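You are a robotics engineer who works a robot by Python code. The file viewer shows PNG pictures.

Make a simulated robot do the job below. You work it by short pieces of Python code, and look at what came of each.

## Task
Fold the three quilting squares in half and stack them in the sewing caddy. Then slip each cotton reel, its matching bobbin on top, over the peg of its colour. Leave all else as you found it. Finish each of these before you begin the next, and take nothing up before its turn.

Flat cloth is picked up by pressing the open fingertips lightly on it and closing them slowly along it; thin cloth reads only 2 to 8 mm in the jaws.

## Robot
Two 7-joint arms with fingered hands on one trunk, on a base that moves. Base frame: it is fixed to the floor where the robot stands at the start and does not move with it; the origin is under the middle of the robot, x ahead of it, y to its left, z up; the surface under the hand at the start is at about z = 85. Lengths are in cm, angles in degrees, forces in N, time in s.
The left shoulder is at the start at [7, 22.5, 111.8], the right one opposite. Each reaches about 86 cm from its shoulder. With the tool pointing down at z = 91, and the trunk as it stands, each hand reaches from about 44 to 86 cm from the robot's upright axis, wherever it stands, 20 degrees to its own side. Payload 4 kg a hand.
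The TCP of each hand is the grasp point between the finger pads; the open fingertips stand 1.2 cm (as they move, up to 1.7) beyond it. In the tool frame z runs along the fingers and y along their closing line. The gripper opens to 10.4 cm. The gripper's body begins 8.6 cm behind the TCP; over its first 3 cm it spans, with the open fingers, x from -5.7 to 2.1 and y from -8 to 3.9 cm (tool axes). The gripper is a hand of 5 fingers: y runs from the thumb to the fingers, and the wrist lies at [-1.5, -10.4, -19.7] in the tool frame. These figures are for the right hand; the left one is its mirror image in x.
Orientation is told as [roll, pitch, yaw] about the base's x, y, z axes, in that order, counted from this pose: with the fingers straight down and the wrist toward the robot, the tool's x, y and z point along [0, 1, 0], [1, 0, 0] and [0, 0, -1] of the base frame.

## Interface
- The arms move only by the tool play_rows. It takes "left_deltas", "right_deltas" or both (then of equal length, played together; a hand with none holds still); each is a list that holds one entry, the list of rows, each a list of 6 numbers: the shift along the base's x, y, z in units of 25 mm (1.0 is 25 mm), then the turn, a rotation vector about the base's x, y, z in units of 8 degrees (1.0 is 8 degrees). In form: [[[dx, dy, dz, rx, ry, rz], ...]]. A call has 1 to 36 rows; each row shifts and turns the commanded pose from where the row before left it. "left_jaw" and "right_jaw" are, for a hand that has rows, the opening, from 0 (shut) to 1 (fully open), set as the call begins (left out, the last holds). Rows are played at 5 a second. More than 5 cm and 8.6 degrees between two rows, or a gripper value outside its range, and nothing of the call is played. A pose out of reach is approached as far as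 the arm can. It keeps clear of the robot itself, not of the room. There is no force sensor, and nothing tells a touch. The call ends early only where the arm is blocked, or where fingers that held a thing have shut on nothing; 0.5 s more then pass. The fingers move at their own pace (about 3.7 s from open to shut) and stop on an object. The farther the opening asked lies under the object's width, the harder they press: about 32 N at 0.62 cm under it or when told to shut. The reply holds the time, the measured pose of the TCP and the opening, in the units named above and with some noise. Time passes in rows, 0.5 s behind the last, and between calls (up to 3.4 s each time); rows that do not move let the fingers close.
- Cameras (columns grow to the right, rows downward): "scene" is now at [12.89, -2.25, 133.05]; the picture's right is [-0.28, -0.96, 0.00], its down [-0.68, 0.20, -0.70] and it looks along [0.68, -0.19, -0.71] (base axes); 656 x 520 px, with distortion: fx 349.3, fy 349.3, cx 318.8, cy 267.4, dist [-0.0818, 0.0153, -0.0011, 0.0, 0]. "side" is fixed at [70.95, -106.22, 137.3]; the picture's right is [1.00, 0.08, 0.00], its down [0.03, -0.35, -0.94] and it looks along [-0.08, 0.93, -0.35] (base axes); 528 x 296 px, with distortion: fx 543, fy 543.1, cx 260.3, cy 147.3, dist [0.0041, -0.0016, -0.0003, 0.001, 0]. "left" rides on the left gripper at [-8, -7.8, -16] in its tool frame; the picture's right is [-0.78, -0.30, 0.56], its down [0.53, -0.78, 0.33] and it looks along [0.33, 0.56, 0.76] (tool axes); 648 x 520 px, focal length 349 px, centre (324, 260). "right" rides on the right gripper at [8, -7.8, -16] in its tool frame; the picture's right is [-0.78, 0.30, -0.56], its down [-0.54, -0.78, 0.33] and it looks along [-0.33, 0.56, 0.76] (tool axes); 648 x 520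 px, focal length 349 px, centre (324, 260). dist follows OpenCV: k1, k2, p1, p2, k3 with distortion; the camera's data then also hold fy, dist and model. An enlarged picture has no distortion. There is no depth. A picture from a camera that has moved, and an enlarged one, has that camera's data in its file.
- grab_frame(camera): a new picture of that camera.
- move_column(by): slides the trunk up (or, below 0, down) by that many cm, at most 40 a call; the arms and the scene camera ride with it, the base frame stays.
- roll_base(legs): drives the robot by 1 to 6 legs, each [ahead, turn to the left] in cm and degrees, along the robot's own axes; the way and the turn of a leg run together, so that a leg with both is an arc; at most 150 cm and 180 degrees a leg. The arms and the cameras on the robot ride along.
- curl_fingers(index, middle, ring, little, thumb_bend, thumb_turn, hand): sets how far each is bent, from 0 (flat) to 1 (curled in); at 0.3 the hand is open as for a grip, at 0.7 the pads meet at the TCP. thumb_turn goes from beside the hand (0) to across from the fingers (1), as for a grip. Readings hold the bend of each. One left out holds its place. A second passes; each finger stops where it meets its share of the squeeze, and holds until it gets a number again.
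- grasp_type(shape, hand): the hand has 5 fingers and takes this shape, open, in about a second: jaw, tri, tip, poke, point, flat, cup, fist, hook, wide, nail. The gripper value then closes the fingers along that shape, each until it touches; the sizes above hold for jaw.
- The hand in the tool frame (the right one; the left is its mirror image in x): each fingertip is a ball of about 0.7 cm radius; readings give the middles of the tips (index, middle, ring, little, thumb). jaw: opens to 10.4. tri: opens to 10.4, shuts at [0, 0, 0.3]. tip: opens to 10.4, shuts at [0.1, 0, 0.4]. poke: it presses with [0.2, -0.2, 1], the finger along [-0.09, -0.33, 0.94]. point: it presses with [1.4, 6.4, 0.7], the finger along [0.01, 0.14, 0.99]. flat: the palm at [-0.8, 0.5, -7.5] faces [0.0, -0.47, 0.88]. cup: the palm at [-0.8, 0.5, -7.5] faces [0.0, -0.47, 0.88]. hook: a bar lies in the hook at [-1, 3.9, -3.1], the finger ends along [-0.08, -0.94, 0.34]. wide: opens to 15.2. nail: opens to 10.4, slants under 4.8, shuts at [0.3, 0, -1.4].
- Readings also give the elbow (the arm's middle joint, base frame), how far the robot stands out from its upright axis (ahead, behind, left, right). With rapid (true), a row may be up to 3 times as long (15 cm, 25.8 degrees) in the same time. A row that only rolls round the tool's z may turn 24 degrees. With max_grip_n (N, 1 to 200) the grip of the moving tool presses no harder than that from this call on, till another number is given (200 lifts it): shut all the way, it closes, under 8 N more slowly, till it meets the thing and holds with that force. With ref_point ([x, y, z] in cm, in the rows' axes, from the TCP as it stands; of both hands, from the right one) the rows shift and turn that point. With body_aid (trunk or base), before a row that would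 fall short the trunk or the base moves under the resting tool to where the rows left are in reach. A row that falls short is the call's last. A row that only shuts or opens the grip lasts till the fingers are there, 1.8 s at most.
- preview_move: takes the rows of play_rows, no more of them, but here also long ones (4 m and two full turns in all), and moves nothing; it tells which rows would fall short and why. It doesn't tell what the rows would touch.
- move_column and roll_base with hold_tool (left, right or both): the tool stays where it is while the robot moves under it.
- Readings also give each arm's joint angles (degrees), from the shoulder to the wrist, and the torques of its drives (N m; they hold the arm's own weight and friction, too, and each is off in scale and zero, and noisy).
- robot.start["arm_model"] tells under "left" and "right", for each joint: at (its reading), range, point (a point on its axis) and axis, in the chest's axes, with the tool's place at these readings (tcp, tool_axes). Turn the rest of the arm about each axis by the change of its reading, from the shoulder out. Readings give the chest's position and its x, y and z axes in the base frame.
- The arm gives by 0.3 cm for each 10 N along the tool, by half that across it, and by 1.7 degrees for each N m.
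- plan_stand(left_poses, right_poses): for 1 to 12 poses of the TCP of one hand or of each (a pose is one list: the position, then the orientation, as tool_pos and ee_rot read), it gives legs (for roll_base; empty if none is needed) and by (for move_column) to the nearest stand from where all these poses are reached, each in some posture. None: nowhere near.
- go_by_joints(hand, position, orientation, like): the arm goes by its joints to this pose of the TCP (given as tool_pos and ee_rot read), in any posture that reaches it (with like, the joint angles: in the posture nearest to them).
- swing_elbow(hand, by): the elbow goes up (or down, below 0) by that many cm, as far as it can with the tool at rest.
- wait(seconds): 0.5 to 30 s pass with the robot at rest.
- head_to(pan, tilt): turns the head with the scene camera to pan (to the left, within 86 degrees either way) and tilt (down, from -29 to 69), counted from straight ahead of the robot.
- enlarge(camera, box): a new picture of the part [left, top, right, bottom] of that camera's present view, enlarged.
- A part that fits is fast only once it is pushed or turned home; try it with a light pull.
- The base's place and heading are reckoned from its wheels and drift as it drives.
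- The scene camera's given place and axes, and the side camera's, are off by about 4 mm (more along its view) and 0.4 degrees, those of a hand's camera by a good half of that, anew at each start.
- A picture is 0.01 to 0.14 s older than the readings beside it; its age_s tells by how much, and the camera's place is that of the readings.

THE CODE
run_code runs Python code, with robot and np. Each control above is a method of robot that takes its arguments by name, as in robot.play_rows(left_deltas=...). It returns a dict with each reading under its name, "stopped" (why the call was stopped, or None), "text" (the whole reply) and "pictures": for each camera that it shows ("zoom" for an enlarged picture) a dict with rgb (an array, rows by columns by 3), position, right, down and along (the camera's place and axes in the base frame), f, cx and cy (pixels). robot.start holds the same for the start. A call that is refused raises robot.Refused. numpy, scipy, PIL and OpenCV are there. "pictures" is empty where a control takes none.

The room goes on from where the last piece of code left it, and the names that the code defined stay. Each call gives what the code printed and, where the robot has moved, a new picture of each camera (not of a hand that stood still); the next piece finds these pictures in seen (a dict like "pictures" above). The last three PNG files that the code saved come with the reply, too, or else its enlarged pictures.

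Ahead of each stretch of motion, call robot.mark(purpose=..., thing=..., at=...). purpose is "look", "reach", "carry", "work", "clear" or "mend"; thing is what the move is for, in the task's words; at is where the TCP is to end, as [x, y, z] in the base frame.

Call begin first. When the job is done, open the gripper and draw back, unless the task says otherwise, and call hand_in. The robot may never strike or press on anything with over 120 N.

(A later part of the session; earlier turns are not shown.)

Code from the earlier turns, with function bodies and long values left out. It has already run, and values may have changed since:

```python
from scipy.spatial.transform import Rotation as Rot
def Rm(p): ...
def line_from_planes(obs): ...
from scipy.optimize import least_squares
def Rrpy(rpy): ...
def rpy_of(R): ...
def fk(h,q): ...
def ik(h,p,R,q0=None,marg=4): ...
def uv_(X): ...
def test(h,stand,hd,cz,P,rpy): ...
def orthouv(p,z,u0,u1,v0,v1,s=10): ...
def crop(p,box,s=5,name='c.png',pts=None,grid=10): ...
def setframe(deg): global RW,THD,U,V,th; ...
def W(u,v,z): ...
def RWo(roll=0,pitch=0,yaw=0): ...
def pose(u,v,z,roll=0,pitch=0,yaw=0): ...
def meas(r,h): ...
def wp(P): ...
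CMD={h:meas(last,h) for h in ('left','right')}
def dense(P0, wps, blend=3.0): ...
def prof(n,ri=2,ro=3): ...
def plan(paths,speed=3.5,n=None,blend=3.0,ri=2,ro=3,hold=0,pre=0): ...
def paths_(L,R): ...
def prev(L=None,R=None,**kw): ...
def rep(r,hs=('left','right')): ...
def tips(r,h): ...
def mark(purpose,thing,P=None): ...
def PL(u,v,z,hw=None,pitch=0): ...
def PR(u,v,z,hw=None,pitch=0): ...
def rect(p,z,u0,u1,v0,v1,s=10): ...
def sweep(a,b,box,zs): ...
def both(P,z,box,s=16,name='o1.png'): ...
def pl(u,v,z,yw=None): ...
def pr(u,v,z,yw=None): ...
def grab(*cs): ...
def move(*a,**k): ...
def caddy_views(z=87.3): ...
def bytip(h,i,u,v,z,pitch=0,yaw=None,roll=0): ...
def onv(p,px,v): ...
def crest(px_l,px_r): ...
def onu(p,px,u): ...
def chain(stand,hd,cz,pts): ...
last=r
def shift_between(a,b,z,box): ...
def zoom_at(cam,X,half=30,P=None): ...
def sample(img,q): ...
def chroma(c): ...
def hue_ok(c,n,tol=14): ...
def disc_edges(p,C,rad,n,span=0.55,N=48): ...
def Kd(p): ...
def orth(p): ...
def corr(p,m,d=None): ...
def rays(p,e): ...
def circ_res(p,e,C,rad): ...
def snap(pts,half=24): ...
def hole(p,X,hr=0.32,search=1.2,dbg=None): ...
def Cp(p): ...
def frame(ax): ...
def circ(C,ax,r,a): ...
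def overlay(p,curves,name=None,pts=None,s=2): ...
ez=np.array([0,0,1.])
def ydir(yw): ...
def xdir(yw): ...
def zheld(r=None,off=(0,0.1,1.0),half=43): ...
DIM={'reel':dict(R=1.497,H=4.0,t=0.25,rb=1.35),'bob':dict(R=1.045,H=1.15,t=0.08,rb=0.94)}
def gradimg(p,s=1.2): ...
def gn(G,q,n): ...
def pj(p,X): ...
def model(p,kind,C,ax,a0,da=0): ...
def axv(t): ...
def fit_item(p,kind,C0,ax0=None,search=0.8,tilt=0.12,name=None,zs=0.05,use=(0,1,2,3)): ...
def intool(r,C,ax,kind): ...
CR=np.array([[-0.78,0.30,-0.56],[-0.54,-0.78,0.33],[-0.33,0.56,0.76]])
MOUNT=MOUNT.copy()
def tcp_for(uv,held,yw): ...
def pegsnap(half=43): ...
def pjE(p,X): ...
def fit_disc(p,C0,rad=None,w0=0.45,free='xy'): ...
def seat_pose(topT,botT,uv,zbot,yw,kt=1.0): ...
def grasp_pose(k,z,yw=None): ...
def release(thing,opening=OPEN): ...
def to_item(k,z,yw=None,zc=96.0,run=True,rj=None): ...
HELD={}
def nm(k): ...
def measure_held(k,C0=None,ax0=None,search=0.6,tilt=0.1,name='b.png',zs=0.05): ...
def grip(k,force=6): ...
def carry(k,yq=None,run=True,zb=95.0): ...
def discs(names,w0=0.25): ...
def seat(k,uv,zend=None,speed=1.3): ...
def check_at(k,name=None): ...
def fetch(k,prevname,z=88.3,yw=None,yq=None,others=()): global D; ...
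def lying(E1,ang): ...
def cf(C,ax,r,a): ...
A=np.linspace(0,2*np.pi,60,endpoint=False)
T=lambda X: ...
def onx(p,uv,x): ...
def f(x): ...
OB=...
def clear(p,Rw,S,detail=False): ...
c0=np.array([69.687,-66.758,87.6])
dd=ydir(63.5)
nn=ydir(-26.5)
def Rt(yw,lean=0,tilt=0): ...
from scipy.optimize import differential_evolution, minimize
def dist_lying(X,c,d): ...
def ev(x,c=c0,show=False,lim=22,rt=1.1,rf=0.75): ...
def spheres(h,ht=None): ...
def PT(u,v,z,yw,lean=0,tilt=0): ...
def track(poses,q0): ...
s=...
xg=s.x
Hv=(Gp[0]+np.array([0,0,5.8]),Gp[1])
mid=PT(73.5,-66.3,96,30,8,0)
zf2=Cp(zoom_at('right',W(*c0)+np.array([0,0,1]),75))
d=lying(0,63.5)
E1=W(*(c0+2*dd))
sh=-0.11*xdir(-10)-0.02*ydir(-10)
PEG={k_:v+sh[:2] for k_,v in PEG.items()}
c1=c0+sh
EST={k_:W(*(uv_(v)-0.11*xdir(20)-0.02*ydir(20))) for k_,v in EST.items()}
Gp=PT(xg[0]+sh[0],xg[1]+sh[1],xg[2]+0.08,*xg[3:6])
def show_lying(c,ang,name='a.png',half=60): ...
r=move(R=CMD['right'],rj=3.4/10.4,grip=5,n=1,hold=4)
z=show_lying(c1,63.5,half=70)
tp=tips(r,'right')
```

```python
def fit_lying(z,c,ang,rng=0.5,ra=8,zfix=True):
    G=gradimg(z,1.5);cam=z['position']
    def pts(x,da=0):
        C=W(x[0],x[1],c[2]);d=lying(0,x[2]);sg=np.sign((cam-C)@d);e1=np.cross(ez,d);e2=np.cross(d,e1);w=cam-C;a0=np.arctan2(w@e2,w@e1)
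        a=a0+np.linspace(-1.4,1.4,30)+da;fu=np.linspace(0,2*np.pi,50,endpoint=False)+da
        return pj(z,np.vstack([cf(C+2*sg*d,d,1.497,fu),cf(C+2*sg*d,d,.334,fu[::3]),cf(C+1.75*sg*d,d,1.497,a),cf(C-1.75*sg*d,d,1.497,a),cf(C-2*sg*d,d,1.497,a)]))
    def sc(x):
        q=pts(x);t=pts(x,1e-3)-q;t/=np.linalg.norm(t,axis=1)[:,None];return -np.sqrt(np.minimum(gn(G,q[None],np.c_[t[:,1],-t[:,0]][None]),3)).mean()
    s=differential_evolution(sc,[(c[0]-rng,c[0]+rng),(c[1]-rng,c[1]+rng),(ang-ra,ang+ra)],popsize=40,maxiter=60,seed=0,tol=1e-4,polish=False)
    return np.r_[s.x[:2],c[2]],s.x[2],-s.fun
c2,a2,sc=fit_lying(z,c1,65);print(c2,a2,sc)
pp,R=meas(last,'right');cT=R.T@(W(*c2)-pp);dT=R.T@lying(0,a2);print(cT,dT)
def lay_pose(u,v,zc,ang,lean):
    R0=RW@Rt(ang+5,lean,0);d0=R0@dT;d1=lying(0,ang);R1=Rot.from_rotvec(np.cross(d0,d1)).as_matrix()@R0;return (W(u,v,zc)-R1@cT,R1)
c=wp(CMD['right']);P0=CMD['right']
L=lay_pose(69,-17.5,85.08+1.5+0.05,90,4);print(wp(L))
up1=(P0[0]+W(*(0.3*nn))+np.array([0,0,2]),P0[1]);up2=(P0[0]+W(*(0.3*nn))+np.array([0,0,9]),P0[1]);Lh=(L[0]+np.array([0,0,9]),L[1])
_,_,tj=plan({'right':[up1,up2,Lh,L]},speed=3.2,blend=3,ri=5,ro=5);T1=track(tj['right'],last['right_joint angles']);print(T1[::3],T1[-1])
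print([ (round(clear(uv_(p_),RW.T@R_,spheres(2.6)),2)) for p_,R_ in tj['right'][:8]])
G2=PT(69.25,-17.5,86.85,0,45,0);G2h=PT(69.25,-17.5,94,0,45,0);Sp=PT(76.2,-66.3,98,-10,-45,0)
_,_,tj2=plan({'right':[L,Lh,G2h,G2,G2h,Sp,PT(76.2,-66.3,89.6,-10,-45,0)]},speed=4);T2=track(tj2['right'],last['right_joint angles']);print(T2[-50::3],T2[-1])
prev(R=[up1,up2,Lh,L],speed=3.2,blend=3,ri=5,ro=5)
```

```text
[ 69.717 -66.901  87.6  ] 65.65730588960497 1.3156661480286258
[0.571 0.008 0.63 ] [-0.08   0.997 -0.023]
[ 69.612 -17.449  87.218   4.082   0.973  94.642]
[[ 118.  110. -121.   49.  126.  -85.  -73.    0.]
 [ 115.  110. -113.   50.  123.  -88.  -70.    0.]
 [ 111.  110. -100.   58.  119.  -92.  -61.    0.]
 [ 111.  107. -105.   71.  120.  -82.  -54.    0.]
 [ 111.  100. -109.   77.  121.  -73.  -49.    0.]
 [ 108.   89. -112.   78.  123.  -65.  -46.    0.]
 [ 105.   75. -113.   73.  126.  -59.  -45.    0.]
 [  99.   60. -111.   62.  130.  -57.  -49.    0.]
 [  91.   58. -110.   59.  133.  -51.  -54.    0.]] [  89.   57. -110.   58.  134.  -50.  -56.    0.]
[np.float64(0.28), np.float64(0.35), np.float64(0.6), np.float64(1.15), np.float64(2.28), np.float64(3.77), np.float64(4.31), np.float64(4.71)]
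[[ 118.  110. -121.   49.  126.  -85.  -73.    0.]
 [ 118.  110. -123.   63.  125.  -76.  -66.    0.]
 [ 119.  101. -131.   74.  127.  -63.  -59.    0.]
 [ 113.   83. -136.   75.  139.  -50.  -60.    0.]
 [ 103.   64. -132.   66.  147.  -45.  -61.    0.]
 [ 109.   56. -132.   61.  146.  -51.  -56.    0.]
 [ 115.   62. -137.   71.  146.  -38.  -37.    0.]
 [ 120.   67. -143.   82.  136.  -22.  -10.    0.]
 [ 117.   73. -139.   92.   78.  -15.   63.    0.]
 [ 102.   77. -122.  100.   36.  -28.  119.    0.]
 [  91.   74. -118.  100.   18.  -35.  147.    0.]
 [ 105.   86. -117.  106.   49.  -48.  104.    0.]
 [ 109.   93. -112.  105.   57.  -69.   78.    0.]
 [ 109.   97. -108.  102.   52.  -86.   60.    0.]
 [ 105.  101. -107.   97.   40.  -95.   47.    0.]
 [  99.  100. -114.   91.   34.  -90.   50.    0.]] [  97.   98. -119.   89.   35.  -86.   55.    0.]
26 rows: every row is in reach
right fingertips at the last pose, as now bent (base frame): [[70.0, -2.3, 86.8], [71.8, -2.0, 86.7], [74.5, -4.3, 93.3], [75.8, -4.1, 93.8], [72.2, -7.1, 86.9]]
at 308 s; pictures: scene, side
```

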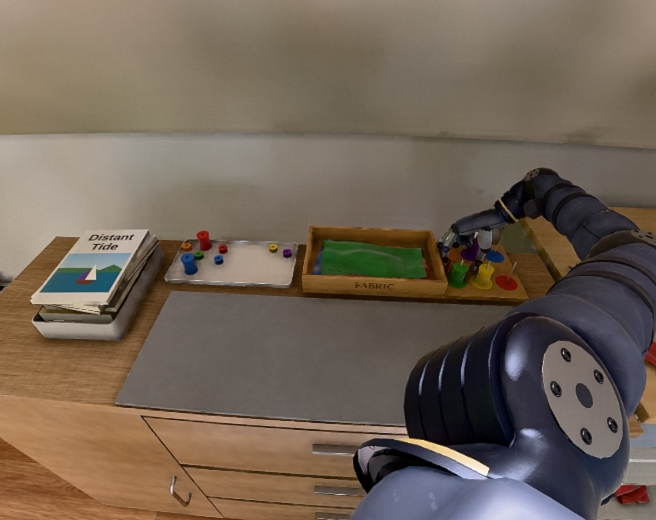

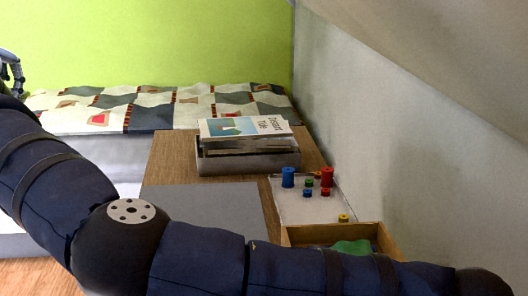

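```python
L=lay_pose(69,-18.2,85.08+1.5+0.06,90,4);Lh=(L[0]+np.array([0,0,8]),L[1]);up2=(P0[0]+W(*(0.3*nn))+np.array([0,0,8.5]),P0[1])
mark('mend','orange cotton reel',L)
r=move(R=[up1,up2,Lh,L],speed=3.2,blend=3,ri=6,ro=6);print(r['right_fingertips'])
cl=np.array([69,-18.2,86.62]);z=show_lying(cl,90,half=60);print(fit_lying(z,cl,90))
```

```text
t 313.6 stopped None
  right at [ 69.532 -18.059  87.25    4.2     1.     94.6  ] err [-0.08   0.09   0.022] w 3.86 q [  90.   58. -112.   59.  136.  -50.  -56.]
[[0.87, 2.72, 0.39], [-0.86, 2.57, 0.33], [-2.55, -0.68, -6.09], [-3.82, -0.63, -6.78], [0.04, -2.66, 0.35]]
(array([ 68.89 , -18.053,  86.62 ]), np.float64(88.97369465355143), np.float64(1.3662176537425363))
at 314 s; pictures: scene, right, side, a.png
```

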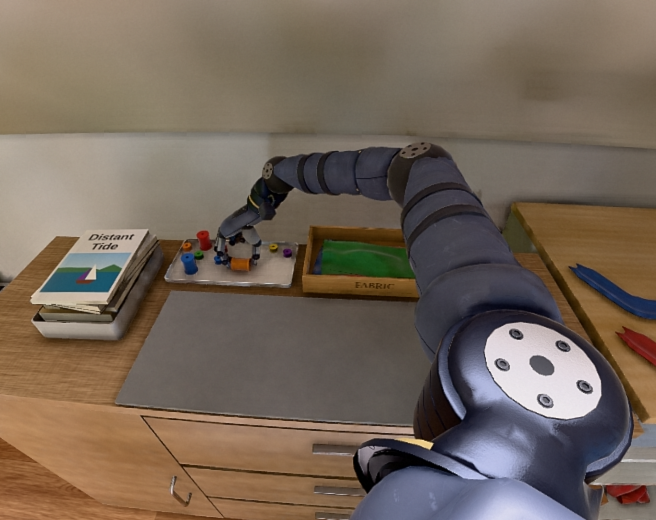

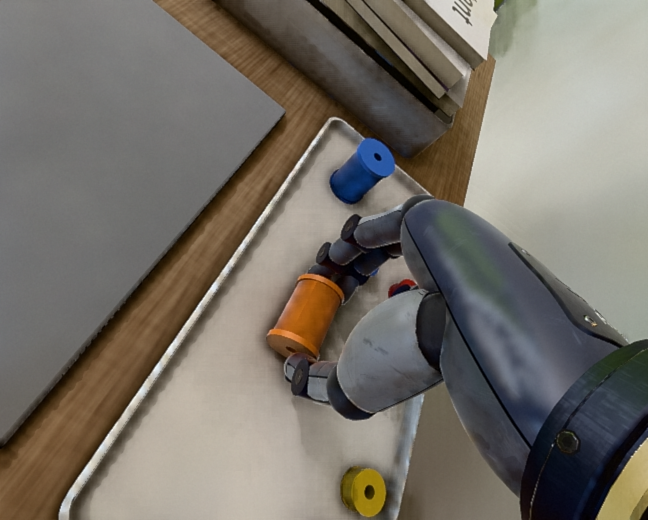

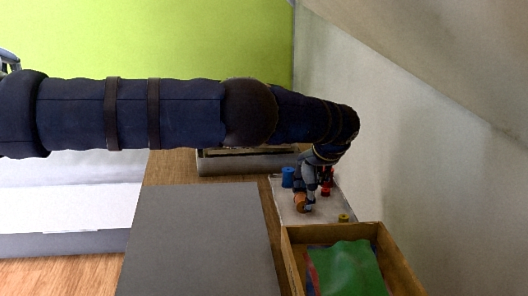

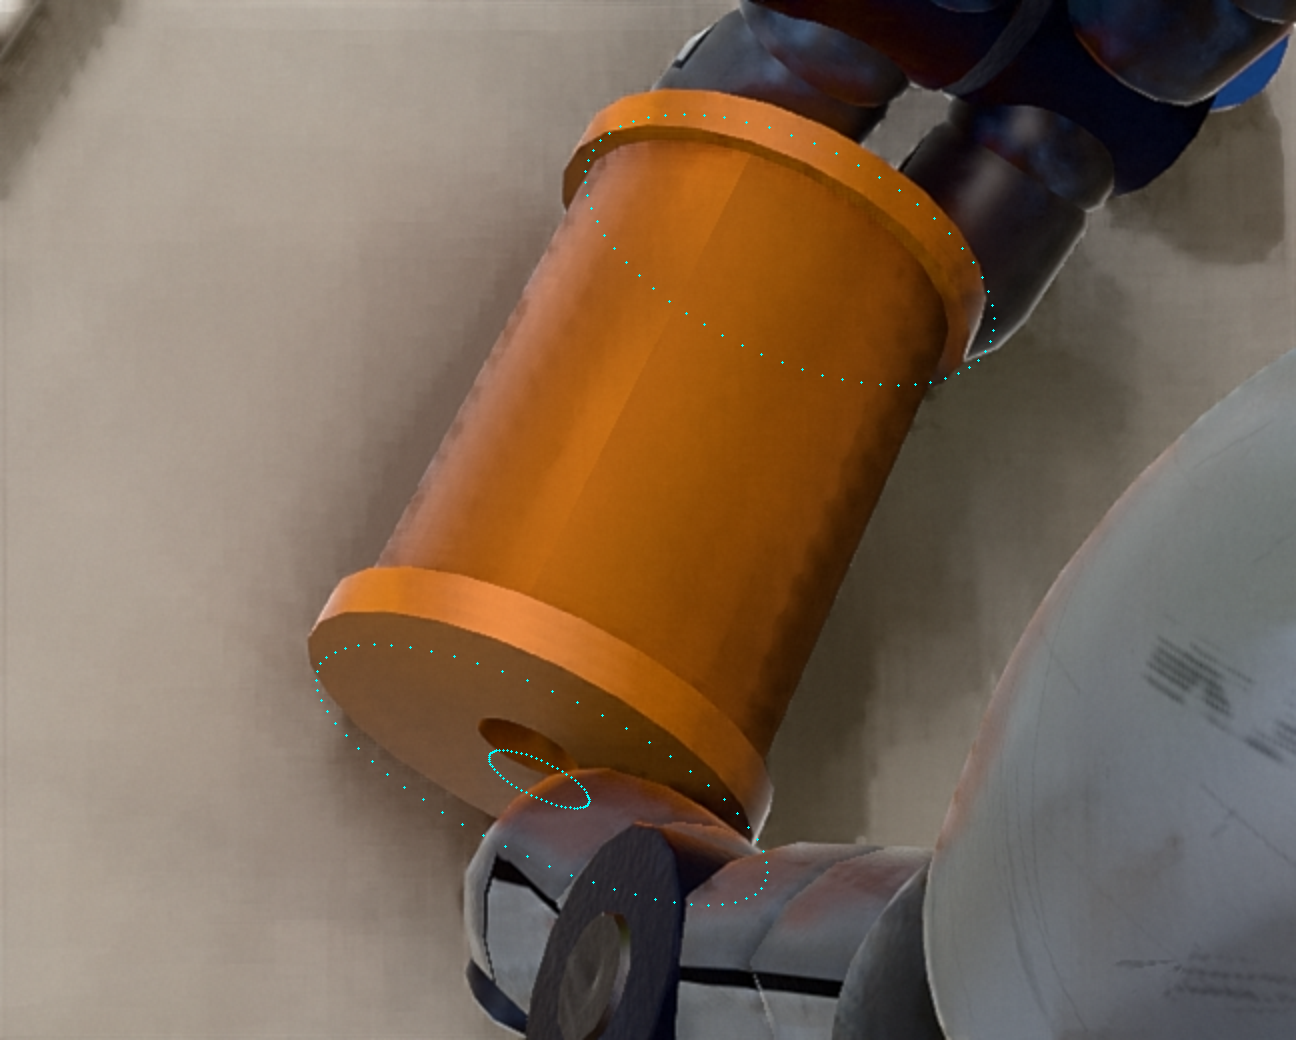

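```python
r=move(R=CMD['right'],rj=4.9/10.4,n=1,hold=2);print(r['right_fingertips'])
cl=np.array([68.9,-18.05,86.58]);z=show_lying(cl,89,half=60);print(fit_lying(z,cl,89,rng=0.8))
```

```text
t 315.2 stopped None
  right at [ 69.545 -18.102  87.26    4.2     1.     94.6  ] err [-0.067  0.047  0.032] w 4.81 q [  90.   58. -112.   59.  135.  -50.  -56.]
[[0.98, 3.12, 0.38], [-0.76, 3.09, 0.34], [-2.59, -0.8, -5.61], [-3.6, -0.86, -6.31], [0.03, -3.18, 0.31]]
(array([ 69.143, -18.105,  86.58 ]), np.float64(89.8454706085735), np.float64(1.412272844263673))
at 315 s; pictures: scene, right, side, a.png
```

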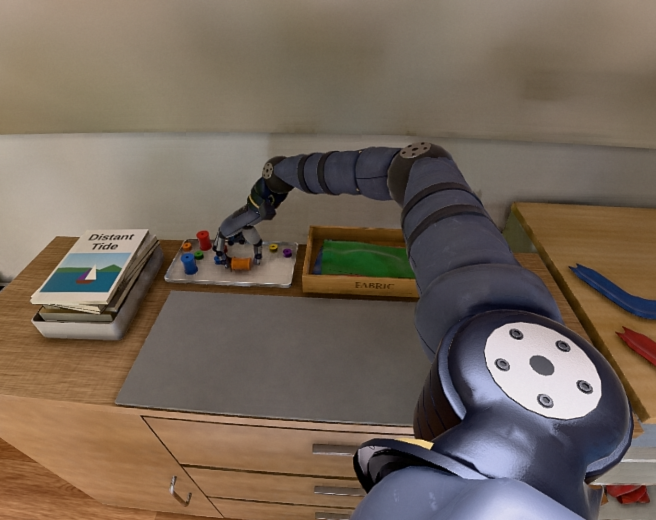

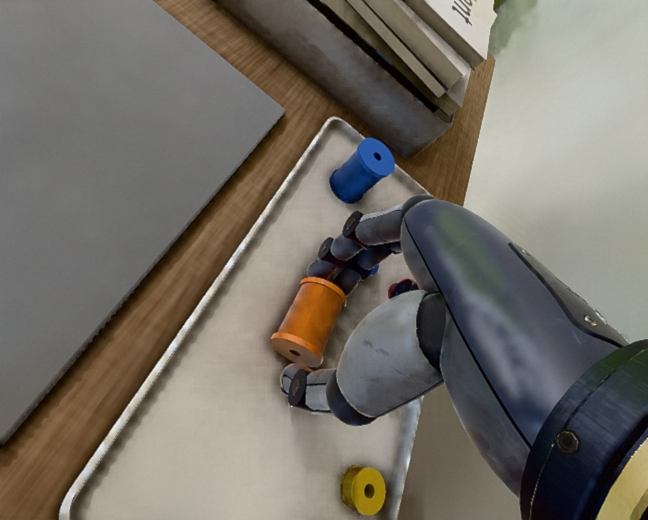

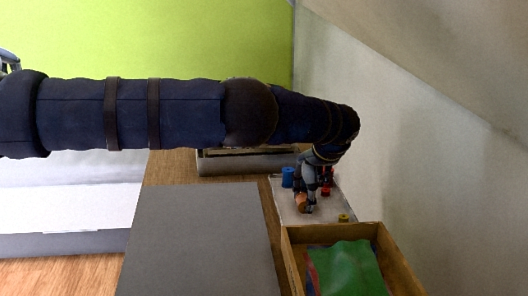

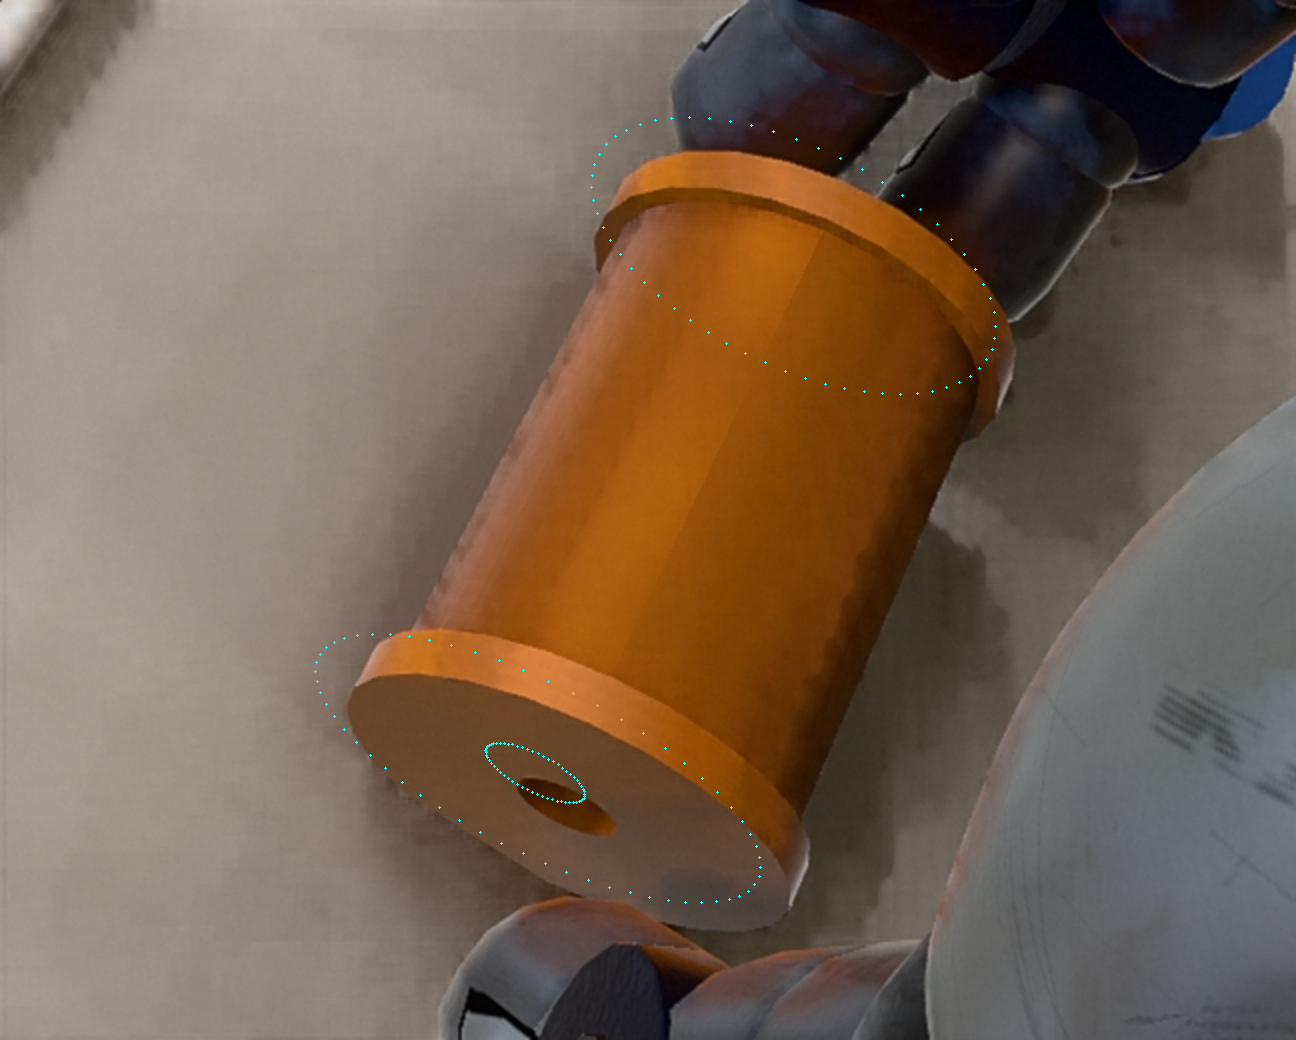

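```python
cl=np.array([69.15,-18.1,86.58]);al=89.8
def slant(cl,al,dz=0,ln=45):
    R_=RW@Rt(al-90,ln,0);return (W(*cl)+np.array([0,0,dz])-R_@np.array([0,0.0,.35]),R_)
G2=slant(cl,al);G2h=slant(cl,al,3.6);P0=CMD['right']
path=[(P0[0]+np.array([0,0,5]),P0[1]),PT(69.3,-18.2,92.6,45,25,0),G2h]
OBT=[(*uv_(v)[:2],DIM[k_[0]]['R'],uv_(v)[2]) for k_,v in EST.items() if k_ in [('reel','red'),('reel','blue')] or k_[0]=='bob']+[(75.9,-24.6,1.05,86.3)]
def clearT(P,h,lying_=None,skip=None):
    S=spheres(h);X=uv_(P[0])+S[:,:3]@(RW.T@P[1]).T;ds=[]
    for u,v,r_,zt in OBT:
        if skip is not None and np.hypot(u-skip[0],v-skip[1])<1: continue
        a=np.hypot(X[:,0]-u,X[:,1]-v)-r_;b=X[:,2]-zt;ds.append((np.where((a>0)&(b>0),np.hypot(a,b),np.maximum(a,b))-S[:,3]).min())
    a=X[:,1]+32.8;b=X[:,2]-89.9;cad=(np.where((a>0)&(b>0),np.hypot(a,b),np.maximum(a,b))-S[:,3]).min()
    fl=(X[:,2]-S[:,3]-85.1).min();ly=9 if lying_ is None else (dist_lying(X,lying_[0],ydir(lying_[1]))-S[:,3]).min()
    return np.round([min(ds),cad,fl,ly],2)
_,_,tj=plan({'right':path+[G2]},speed=3,blend=3)
print(np.array([clearT(P,3.15,(cl,al)) for P in tj['right']]).T);print(track(tj['right'],last['right_joint angles'])[::2])
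prev(R=path+[G2],speed=3,blend=3)
```

```text
[[ 1.32  1.77  3.22  5.07  5.18  5.25  5.32  5.4   5.48  5.57  5.66  5.76  5.81  5.8   5.77  5.74  5.69  5.65  5.63  5.52  5.32  4.21  3.06  2.39]
 [ 9.49  9.62  9.9  10.35 10.33 10.33 10.35 10.41 10.49 10.61 10.74 10.87 10.43  9.86  9.31  8.5   7.71  6.96  6.25  5.61  4.97  3.78  2.68  2.18]
 [ 0.91  1.89  3.86  5.91  6.01  6.05  6.08  6.1   6.11  6.11  6.1   6.08  5.99  5.8   5.56  5.32  5.06  4.79  4.51  4.21  3.83  2.32  0.84  0.11]
 [ 0.31  0.31  1.35  3.24  3.32  3.32  3.34  3.38  3.44  3.53  3.64  3.76  3.74  3.63  3.48  3.32  3.14  2.95  2.74  2.51  2.21  1.31  0.95  0.9 ]]
[[  90.   58. -112.   59.  135.  -49.  -56.    0.]
 [  94.   60. -112.   61.  133.  -52.  -53.    0.]
 [  97.   62. -114.   65.  132.  -49.  -42.    0.]
 [  99.   65. -116.   69.  131.  -43.  -30.    0.]
 [ 101.   67. -119.   73.  128.  -38.  -17.    0.]
 [ 104.   68. -124.   77.  124.  -32.   -2.    0.]
 [ 109.   70. -130.   81.  117.  -26.   16.    0.]
 [ 115.   70. -140.   87.  100.  -17.   43.    0.]
 [ 108.   74. -132.   93.   62.  -18.   86.    0.]
 [  98.   76. -121.   97.   37.  -24.  116.    0.]
 [  91.   76. -116.  101.   22.  -33.  139.    0.]
 [  85.   74. -115.   99.   13.  -34.  151.    0.]]
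23 rows: every row is in reach
right fingertips at the last pose, as now bent (base frame): [[74.2, -4.0, 87.2], [74.4, -5.3, 86.1], [71.6, -11.3, 89.0], [71.7, -12.6, 88.8], [68.1, -5.9, 86.6]]
at 315 s; pictures: scene, side
```

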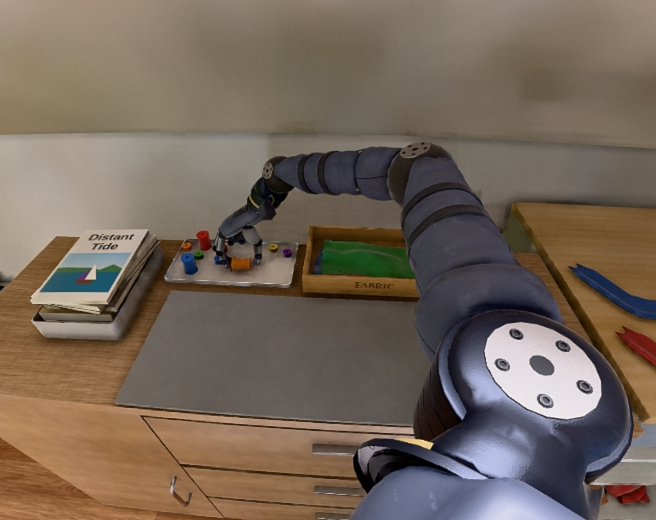

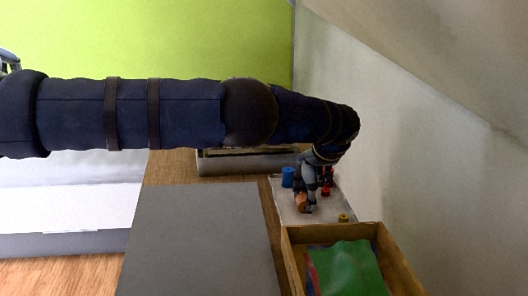

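```python
LN=40
G2=slant(cl,al,0.08,LN);G2h=slant(cl,al,3.2,LN)
path=[(P0[0]+np.array([0,0,4.2]),P0[1]),PT(69.3,-18.2,91.8,45,22,0),G2h]
mark('mend','orange cotton reel',G2)
r=move(R=path,speed=3,blend=3,ri=2,ro=4);print(r['right_fingertips'])
z=show_lying(cl,al,half=55);print(fit_lying(z,cl,al,rng=0.8))
```

```text
t 320.1 stopped None
  right at [ 69.127 -18.218  90.1    40.     -0.2    -0.2  ] err [-0.022  0.107  0.052] w 4.83 q [  88.   75. -111.  101.   27.  -40.  135.]
[[0.98, 3.12, 0.38], [-0.76, 3.09, 0.34], [-2.59, -0.8, -5.61], [-3.62, -0.92, -6.15], [0.03, -3.18, 0.31]]
(array([ 69.129, -18.024,  86.58 ]), np.float64(89.297208790812), np.float64(0.9995967079316497))
at 320 s; pictures: scene, right, side, a.png
```

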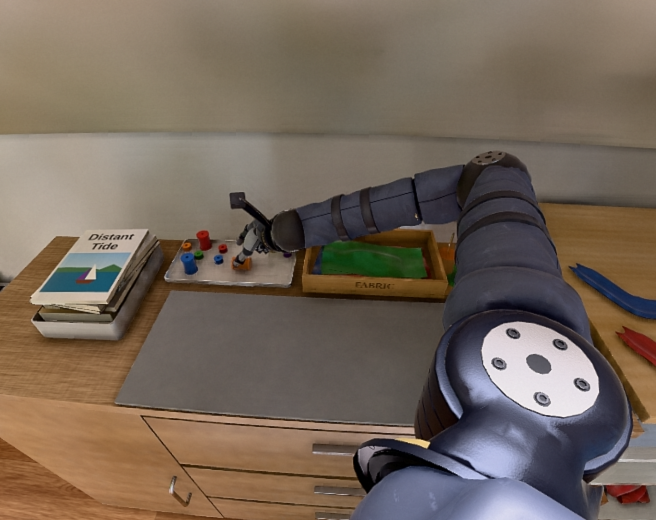

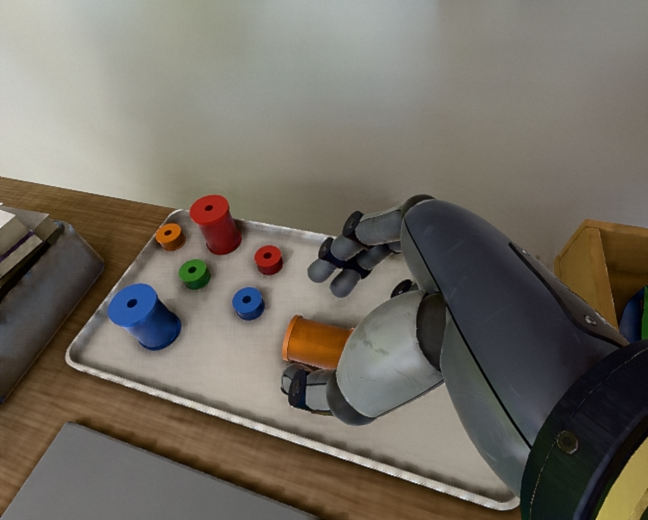

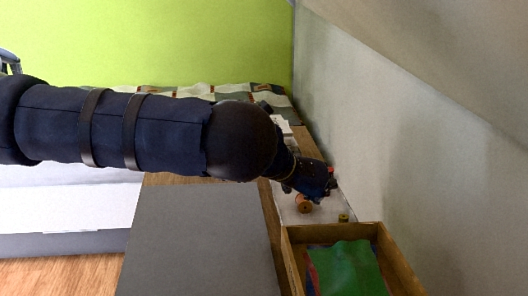

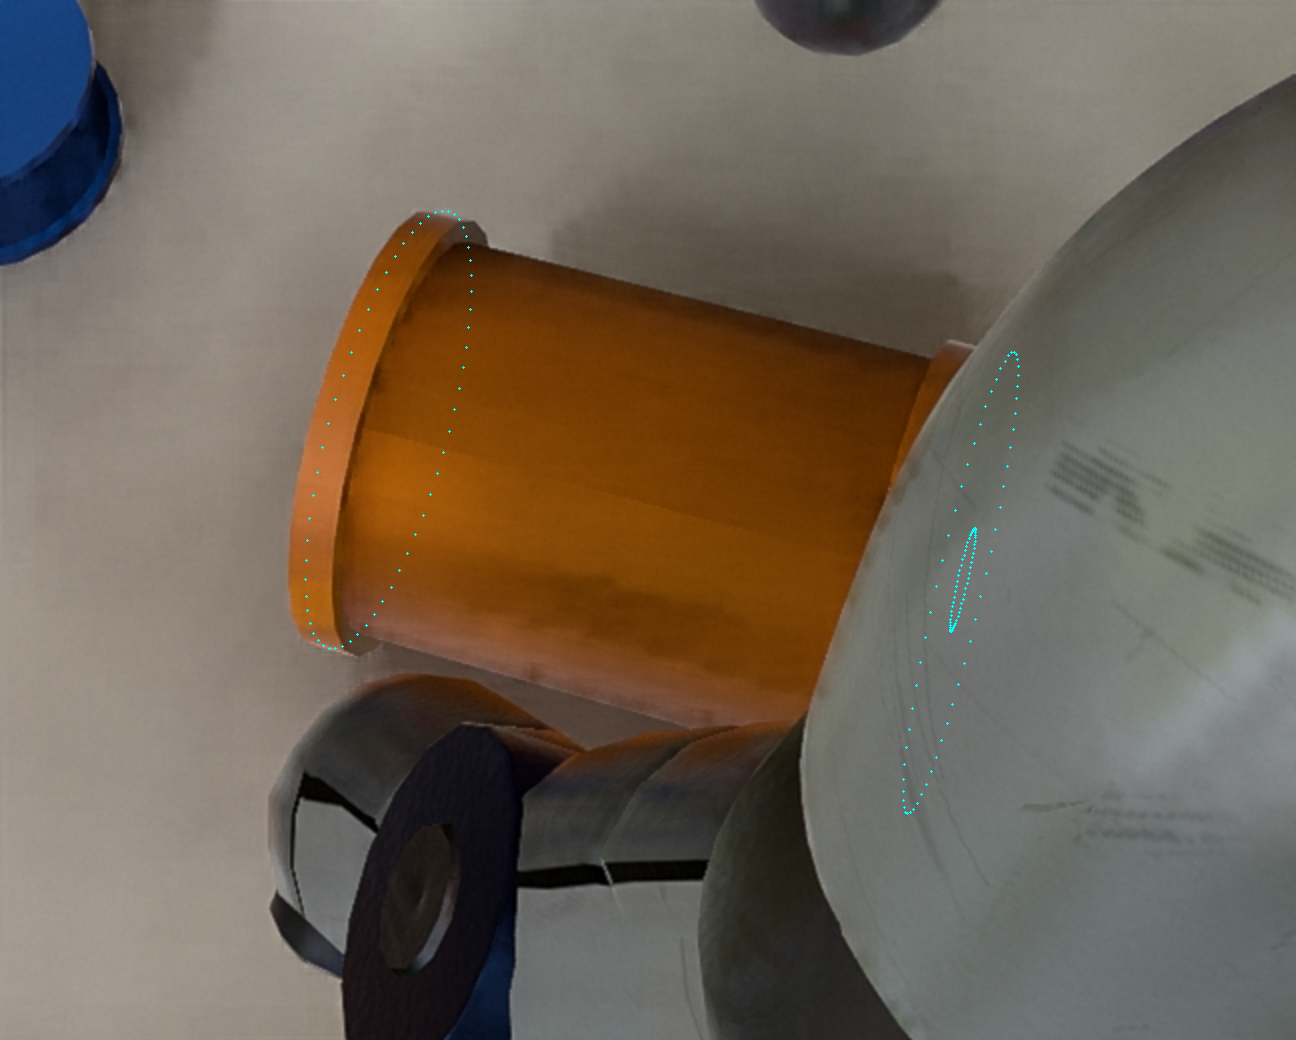

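```python
cl=np.array([69.13,-18.04,86.58]);G2=slant(cl,89.6,0.06,LN);G2=(G2[0]-W(0,0.05,0),G2[1])
r=move(R=G2,speed=1.2,ri=1,ro=2);print(r['right_fingertips'])
z=show_lying(cl,89.6,'a.png',half=55)
r=move(R=CMD['right'],rj=2.05/10.4,grip=4,n=1,hold=4);print(r['right_fingertips'])
z=show_lying(cl,89.6,'b.png',half=55);print(tips(r,'right')-cl)
```

```text
t 321.5 stopped None
  right at [ 69.131 -18.249  87.06   40.     -0.2    -0.2  ] err [0.003 0.066 0.152] w 4.83 q [  83.   73. -111.   99.   21.  -38.  140.]
[[0.98, 3.12, 0.38], [-0.76, 3.09, 0.34], [-2.59, -0.8, -5.61], [-3.62, -0.92, -6.15], [0.03, -3.18, 0.31]]
t 323.1 stopped None
  right at [ 69.142 -18.302  87.06   40.     -0.3    -0.3  ] err [0.014 0.013 0.152] w 2.7 q [  83.   73. -111.   99.   21.  -38.  140.]
[[0.75, 2.05, 0.39], [-0.85, 2.04, 0.27], [-2.46, -0.61, -6.18], [-3.64, -0.71, -6.7], [0.0, -1.99, 0.19]]
[[ 2.065  0.552  0.674]
 [ 2.053 -0.75  -0.263]
 [-0.645 -6.116  3.63 ]
 [-0.75  -7.353  3.269]
 [-1.977 -0.13   0.324]]
at 323 s; pictures: scene, right, side, a.png, b.png
```

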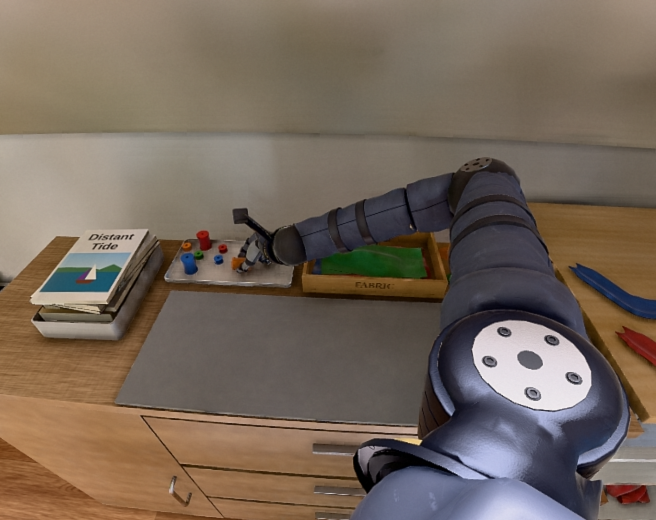

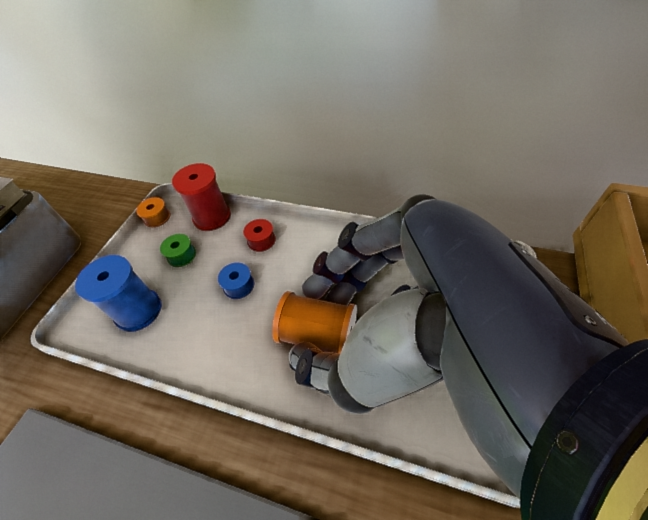

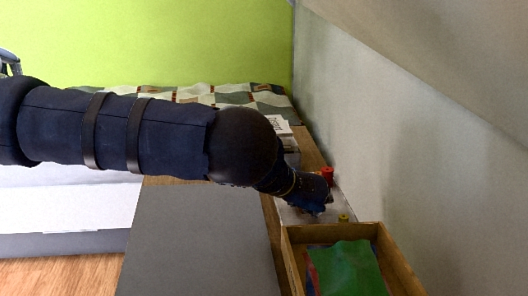

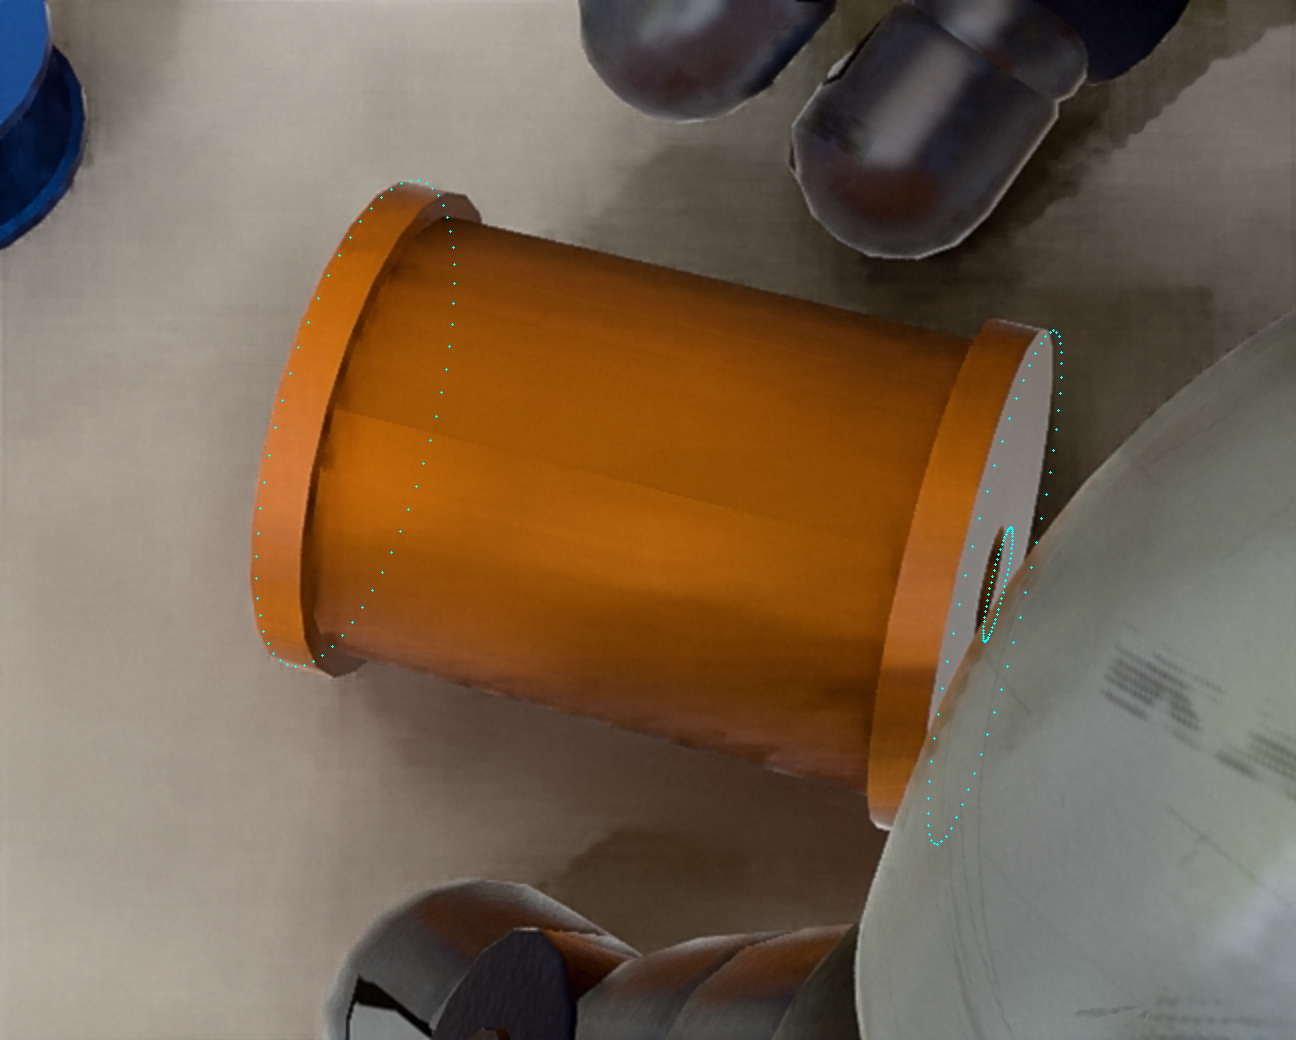

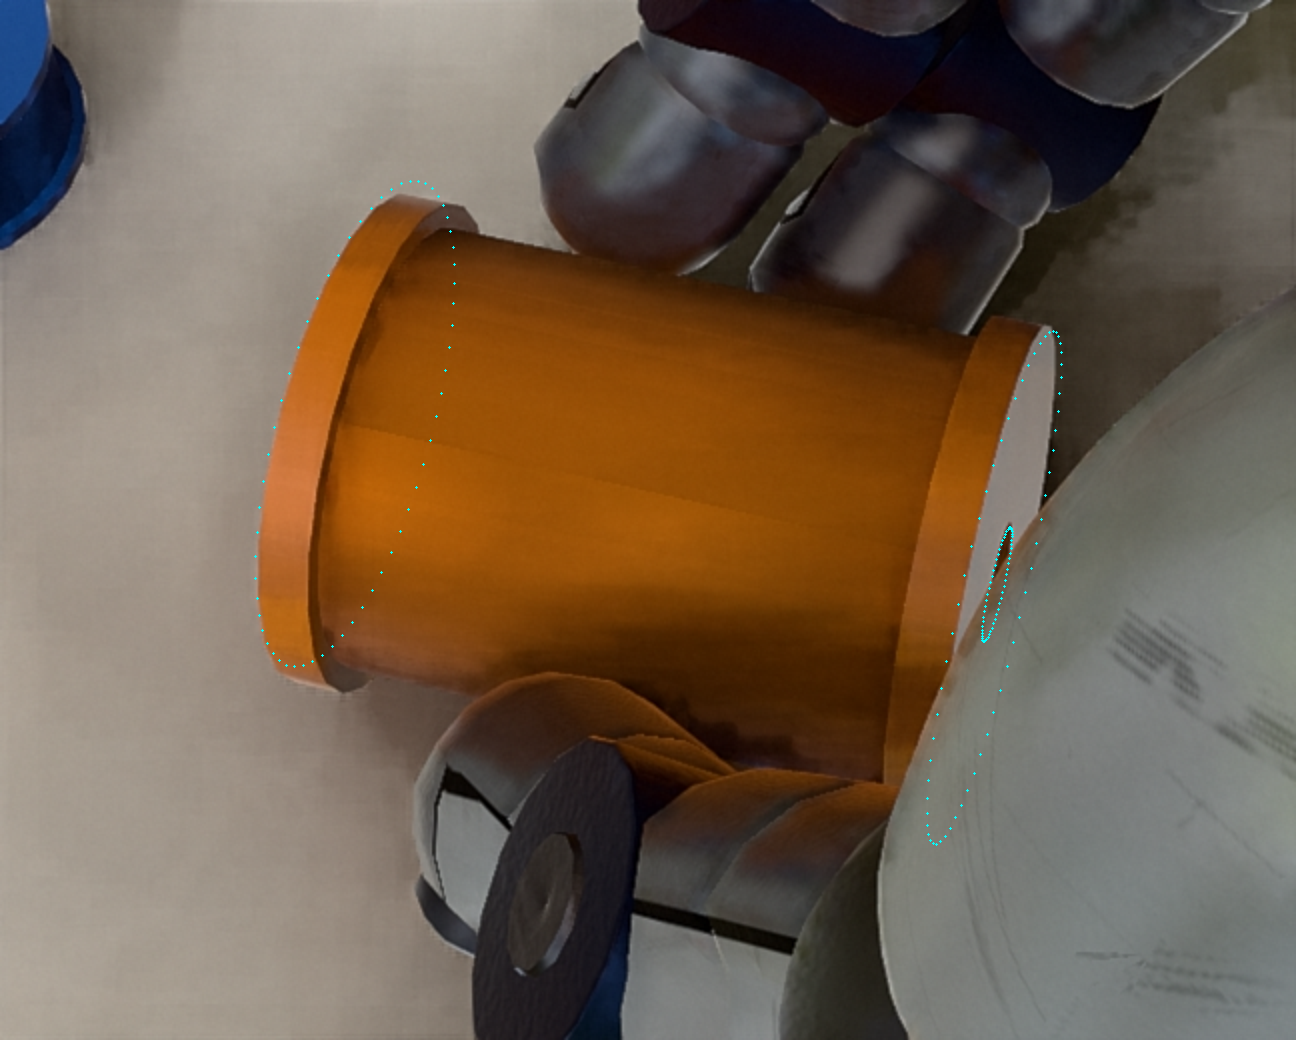

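```python
def side_model(p,B,ax,da=0):
    """B: centre of bottom face, ax: toward top; edges seen from the side"""
    w=p['position']-(B+2*ax);e1=w-(w@ax)*ax;dist=np.linalg.norm(e1);e1/=dist;e2=np.cross(ax,e1)
    rg=lambda h,r_,a:B+h*ax+r_*(np.outer(np.cos(a),e1)+np.outer(np.sin(a),e2))
    a=np.radians(np.linspace(-78,78,36))+da;al_=np.arccos(1.345/dist);hs=np.linspace(.7,3.6,22)+da
    return [rg(0,1.495,a),rg(.25,1.495,a),rg(3.75,1.495,a),rg(4,1.495,a)]+[B+np.outer(hs,ax)+1.345*(np.cos(al_)*e1+s_*np.sin(al_)*e2) for s_ in (1,-1)]
def fit_side(p,B0,ax0,name=None,ws=(8,6,4,3),prior=0.1,use=range(6)):
    G=gradimg(p);e1,e2,_=frame(ax0) if abs(ax0[1])<.9 else (np.cross(ez,ax0),ez,0);los=B0-p['position'];los/=np.linalg.norm(los)
    AX=lambda y:(ax0+y[3]*e1+y[4]*e2)/np.linalg.norm(ax0+y[3]*e1+y[4]*e2)
    def mn(y):
        q=pj(p,np.vstack([m for i,m in enumerate(side_model(p,y[:3],AX(y))) if i in use]));t=pj(p,np.vstack([m for i,m in enumerate(side_model(p,y[:3],AX(y),1e-3)) if i in use]))-q;t/=np.linalg.norm(t,axis=1)[:,None];return q,np.c_[t[:,1],-t[:,0]]
    x=np.r_[B0,0,0]
    for w in ws:
        q,n=mn(x);ts=np.arange(-w,w+.01,.25);g=gn(G,q[None]+ts[:,None,None]*n[None],n[None]);j=g.argmax(0);ok=(j>0)&(j<len(ts)-1)&(g.max(0)>0.6)&(q[:,0]>8)&(q[:,0]<p['rgb'].shape[1]-8)&(q[:,1]>8)&(q[:,1]<p['rgb'].shape[0]-8)
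        ww=np.clip(g-0.75*g.max(0),0,None)*(np.abs(ts[:,None]-ts[j][None])<3)+1e-9;E=q+((ww*ts[:,None]).sum(0)/ww.sum(0))[:,None]*n
        s=least_squares(lambda y:np.r_[((mn(y)[0]-E)*n).sum(1)[ok],(y[:3]-B0)@los/prior],x,loss='cauchy',f_scale=0.8,x_scale=[1,1,1,.3,.3]);x=s.x
    if name: overlay(p,side_model(p,x[:3],AX(x)),name)
    return x[:3],AX(x),int((np.abs(s.fun)<1.2).sum()),round(float(np.median(np.abs(s.fun))),2)
d=lying(0,90.8);B,ax,n,e=fit_side(z,W(69.09,-18.04,86.58)+2*d,-d,'b.png');print(uv_(B),uv_(ax),uv_(B+2*ax),n,e)
pp,R=meas(last,'right');HELD['bot']=R.T@(B-pp);HELD['top']=R.T@(B+4*ax-pp);print(HELD['bot'],HELD['top'])
def seat2(uv,zb,yw):
    R0=RW@Rt(yw,LN-90,0);a=R0@(HELD['top']-HELD['bot'])/4;w=np.cross(a,ez);R_=Rot.from_rotvec(w).as_matrix()@R0
    return (W(uv[0],uv[1],zb)-R_@HELD['bot'],R_)
OB[3:]=[(v[0],v[1],.25,92.25) for k_,v in PEG.items() if k_!='orange']
for yw in (-20,-10,0,10):
    for zb in (89,88.5,88,87.5):
        P=seat2(PEG['orange'],zb,yw);print(yw,zb,wp(P)[:3],clear(uv_(P[0]),RW.T@P[1],spheres(2.6),True),uv_(P[0]+P[1]@np.array([8,-7.8,-16])))
```

```text
[ 69.101 -16.016  86.49 ] [ 0.022 -1.    -0.   ] [ 69.144 -18.015  86.489] 91 0.28
[ 1.385 -0.056  1.906] [-1.679  0.052 -0.663]
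-20 89 [ 76.381 -65.512  91.287] [ 4.76  7.41  3.1   5.81  8.68 13.2   4.05  9.36  1.46  4.11] [ 74.9   -46.455  95.224]
-20 88.5 [ 76.381 -65.512  90.787] [ 4.65  7.37  2.9   5.81  8.68 13.2   4.05  9.36  1.01  3.61] [ 74.9   -46.455  94.724]
-20 88 [ 76.381 -65.512  90.287] [ 4.58  7.36  2.77  5.81  8.68 13.2   4.05  9.36  0.6   3.11] [ 74.9   -46.455  94.224]
-20 87.5 [ 76.381 -65.512  89.787] [ 4.53  7.36  2.71  5.81  8.68 13.2   4.05  9.36  0.24  2.61] [ 74.9   -46.455  93.724]
-10 89 [ 76.285 -65.487  91.287] [ 4.31  6.99  3.51  5.21  8.26 12.75  4.51  9.81  1.72  4.11] [ 71.517 -46.977  95.224]
-10 88.5 [ 76.285 -65.487  90.787] [ 4.14  6.95  3.33  5.21  8.26 12.75  4.51  9.81  1.32  3.61] [ 71.517 -46.977  94.724]
-10 88 [ 76.285 -65.487  90.287] [ 4.02  6.94  3.21  5.21  8.26 12.75  4.51  9.81  0.9   3.11] [ 71.517 -46.977  94.224]
-10 87.5 [ 76.285 -65.487  89.787] [ 3.94  6.94  3.16  5.21  8.26 12.75  4.51  9.81  0.47  2.61] [ 71.517 -46.977  93.724]
0 89 [ 76.186 -65.479  91.287] [ 3.85  6.62  3.91  4.7   7.89 12.31  4.94 10.26  1.42  4.11] [ 68.276 -48.079  95.224]
0 88.5 [ 76.186 -65.479  90.787] [ 3.67  6.58  3.75  4.7   7.89 12.31  4.94 10.26  1.03  3.61] [ 68.276 -48.079  94.724]
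0 88 [ 76.186 -65.479  90.287] [ 3.53  6.56  3.64  4.7   7.89 12.31  4.94 10.26  0.6   3.11] [ 68.276 -48.079  94.224]
0 87.5 [ 76.186 -65.479  89.787] [ 3.44  6.56  3.59  4.7   7.89 12.31  4.94 10.26  0.23  2.61] [ 68.276 -48.079  93.724]
10 89 [ 76.087 -65.489  91.287] [ 3.53  6.25  3.84  4.14  7.35 11.91  5.08 10.39  1.14  4.11] [ 65.276 -49.726  95.224]
10 88.5 [ 76.087 -65.489  90.787] [ 3.33  6.16  3.76  4.08  7.35 11.91  5.08 10.39  0.71  3.61] [ 65.276 -49.726  94.724]
10 88 [ 76.087 -65.489  90.287] [ 3.16  6.09  3.74  4.07  7.35 11.91  5.08 10.39  0.33  3.11] [ 65.276 -49.726  94.224]
10 87.5 [ 76.087 -65.489  89.787] [ 3.01  6.04  3.74  4.05  7.35 11.91  5.08 10.39 -0.11  2.61] [ 65.276 -49.726  93.724]
at 323 s; pictures: b.png
```

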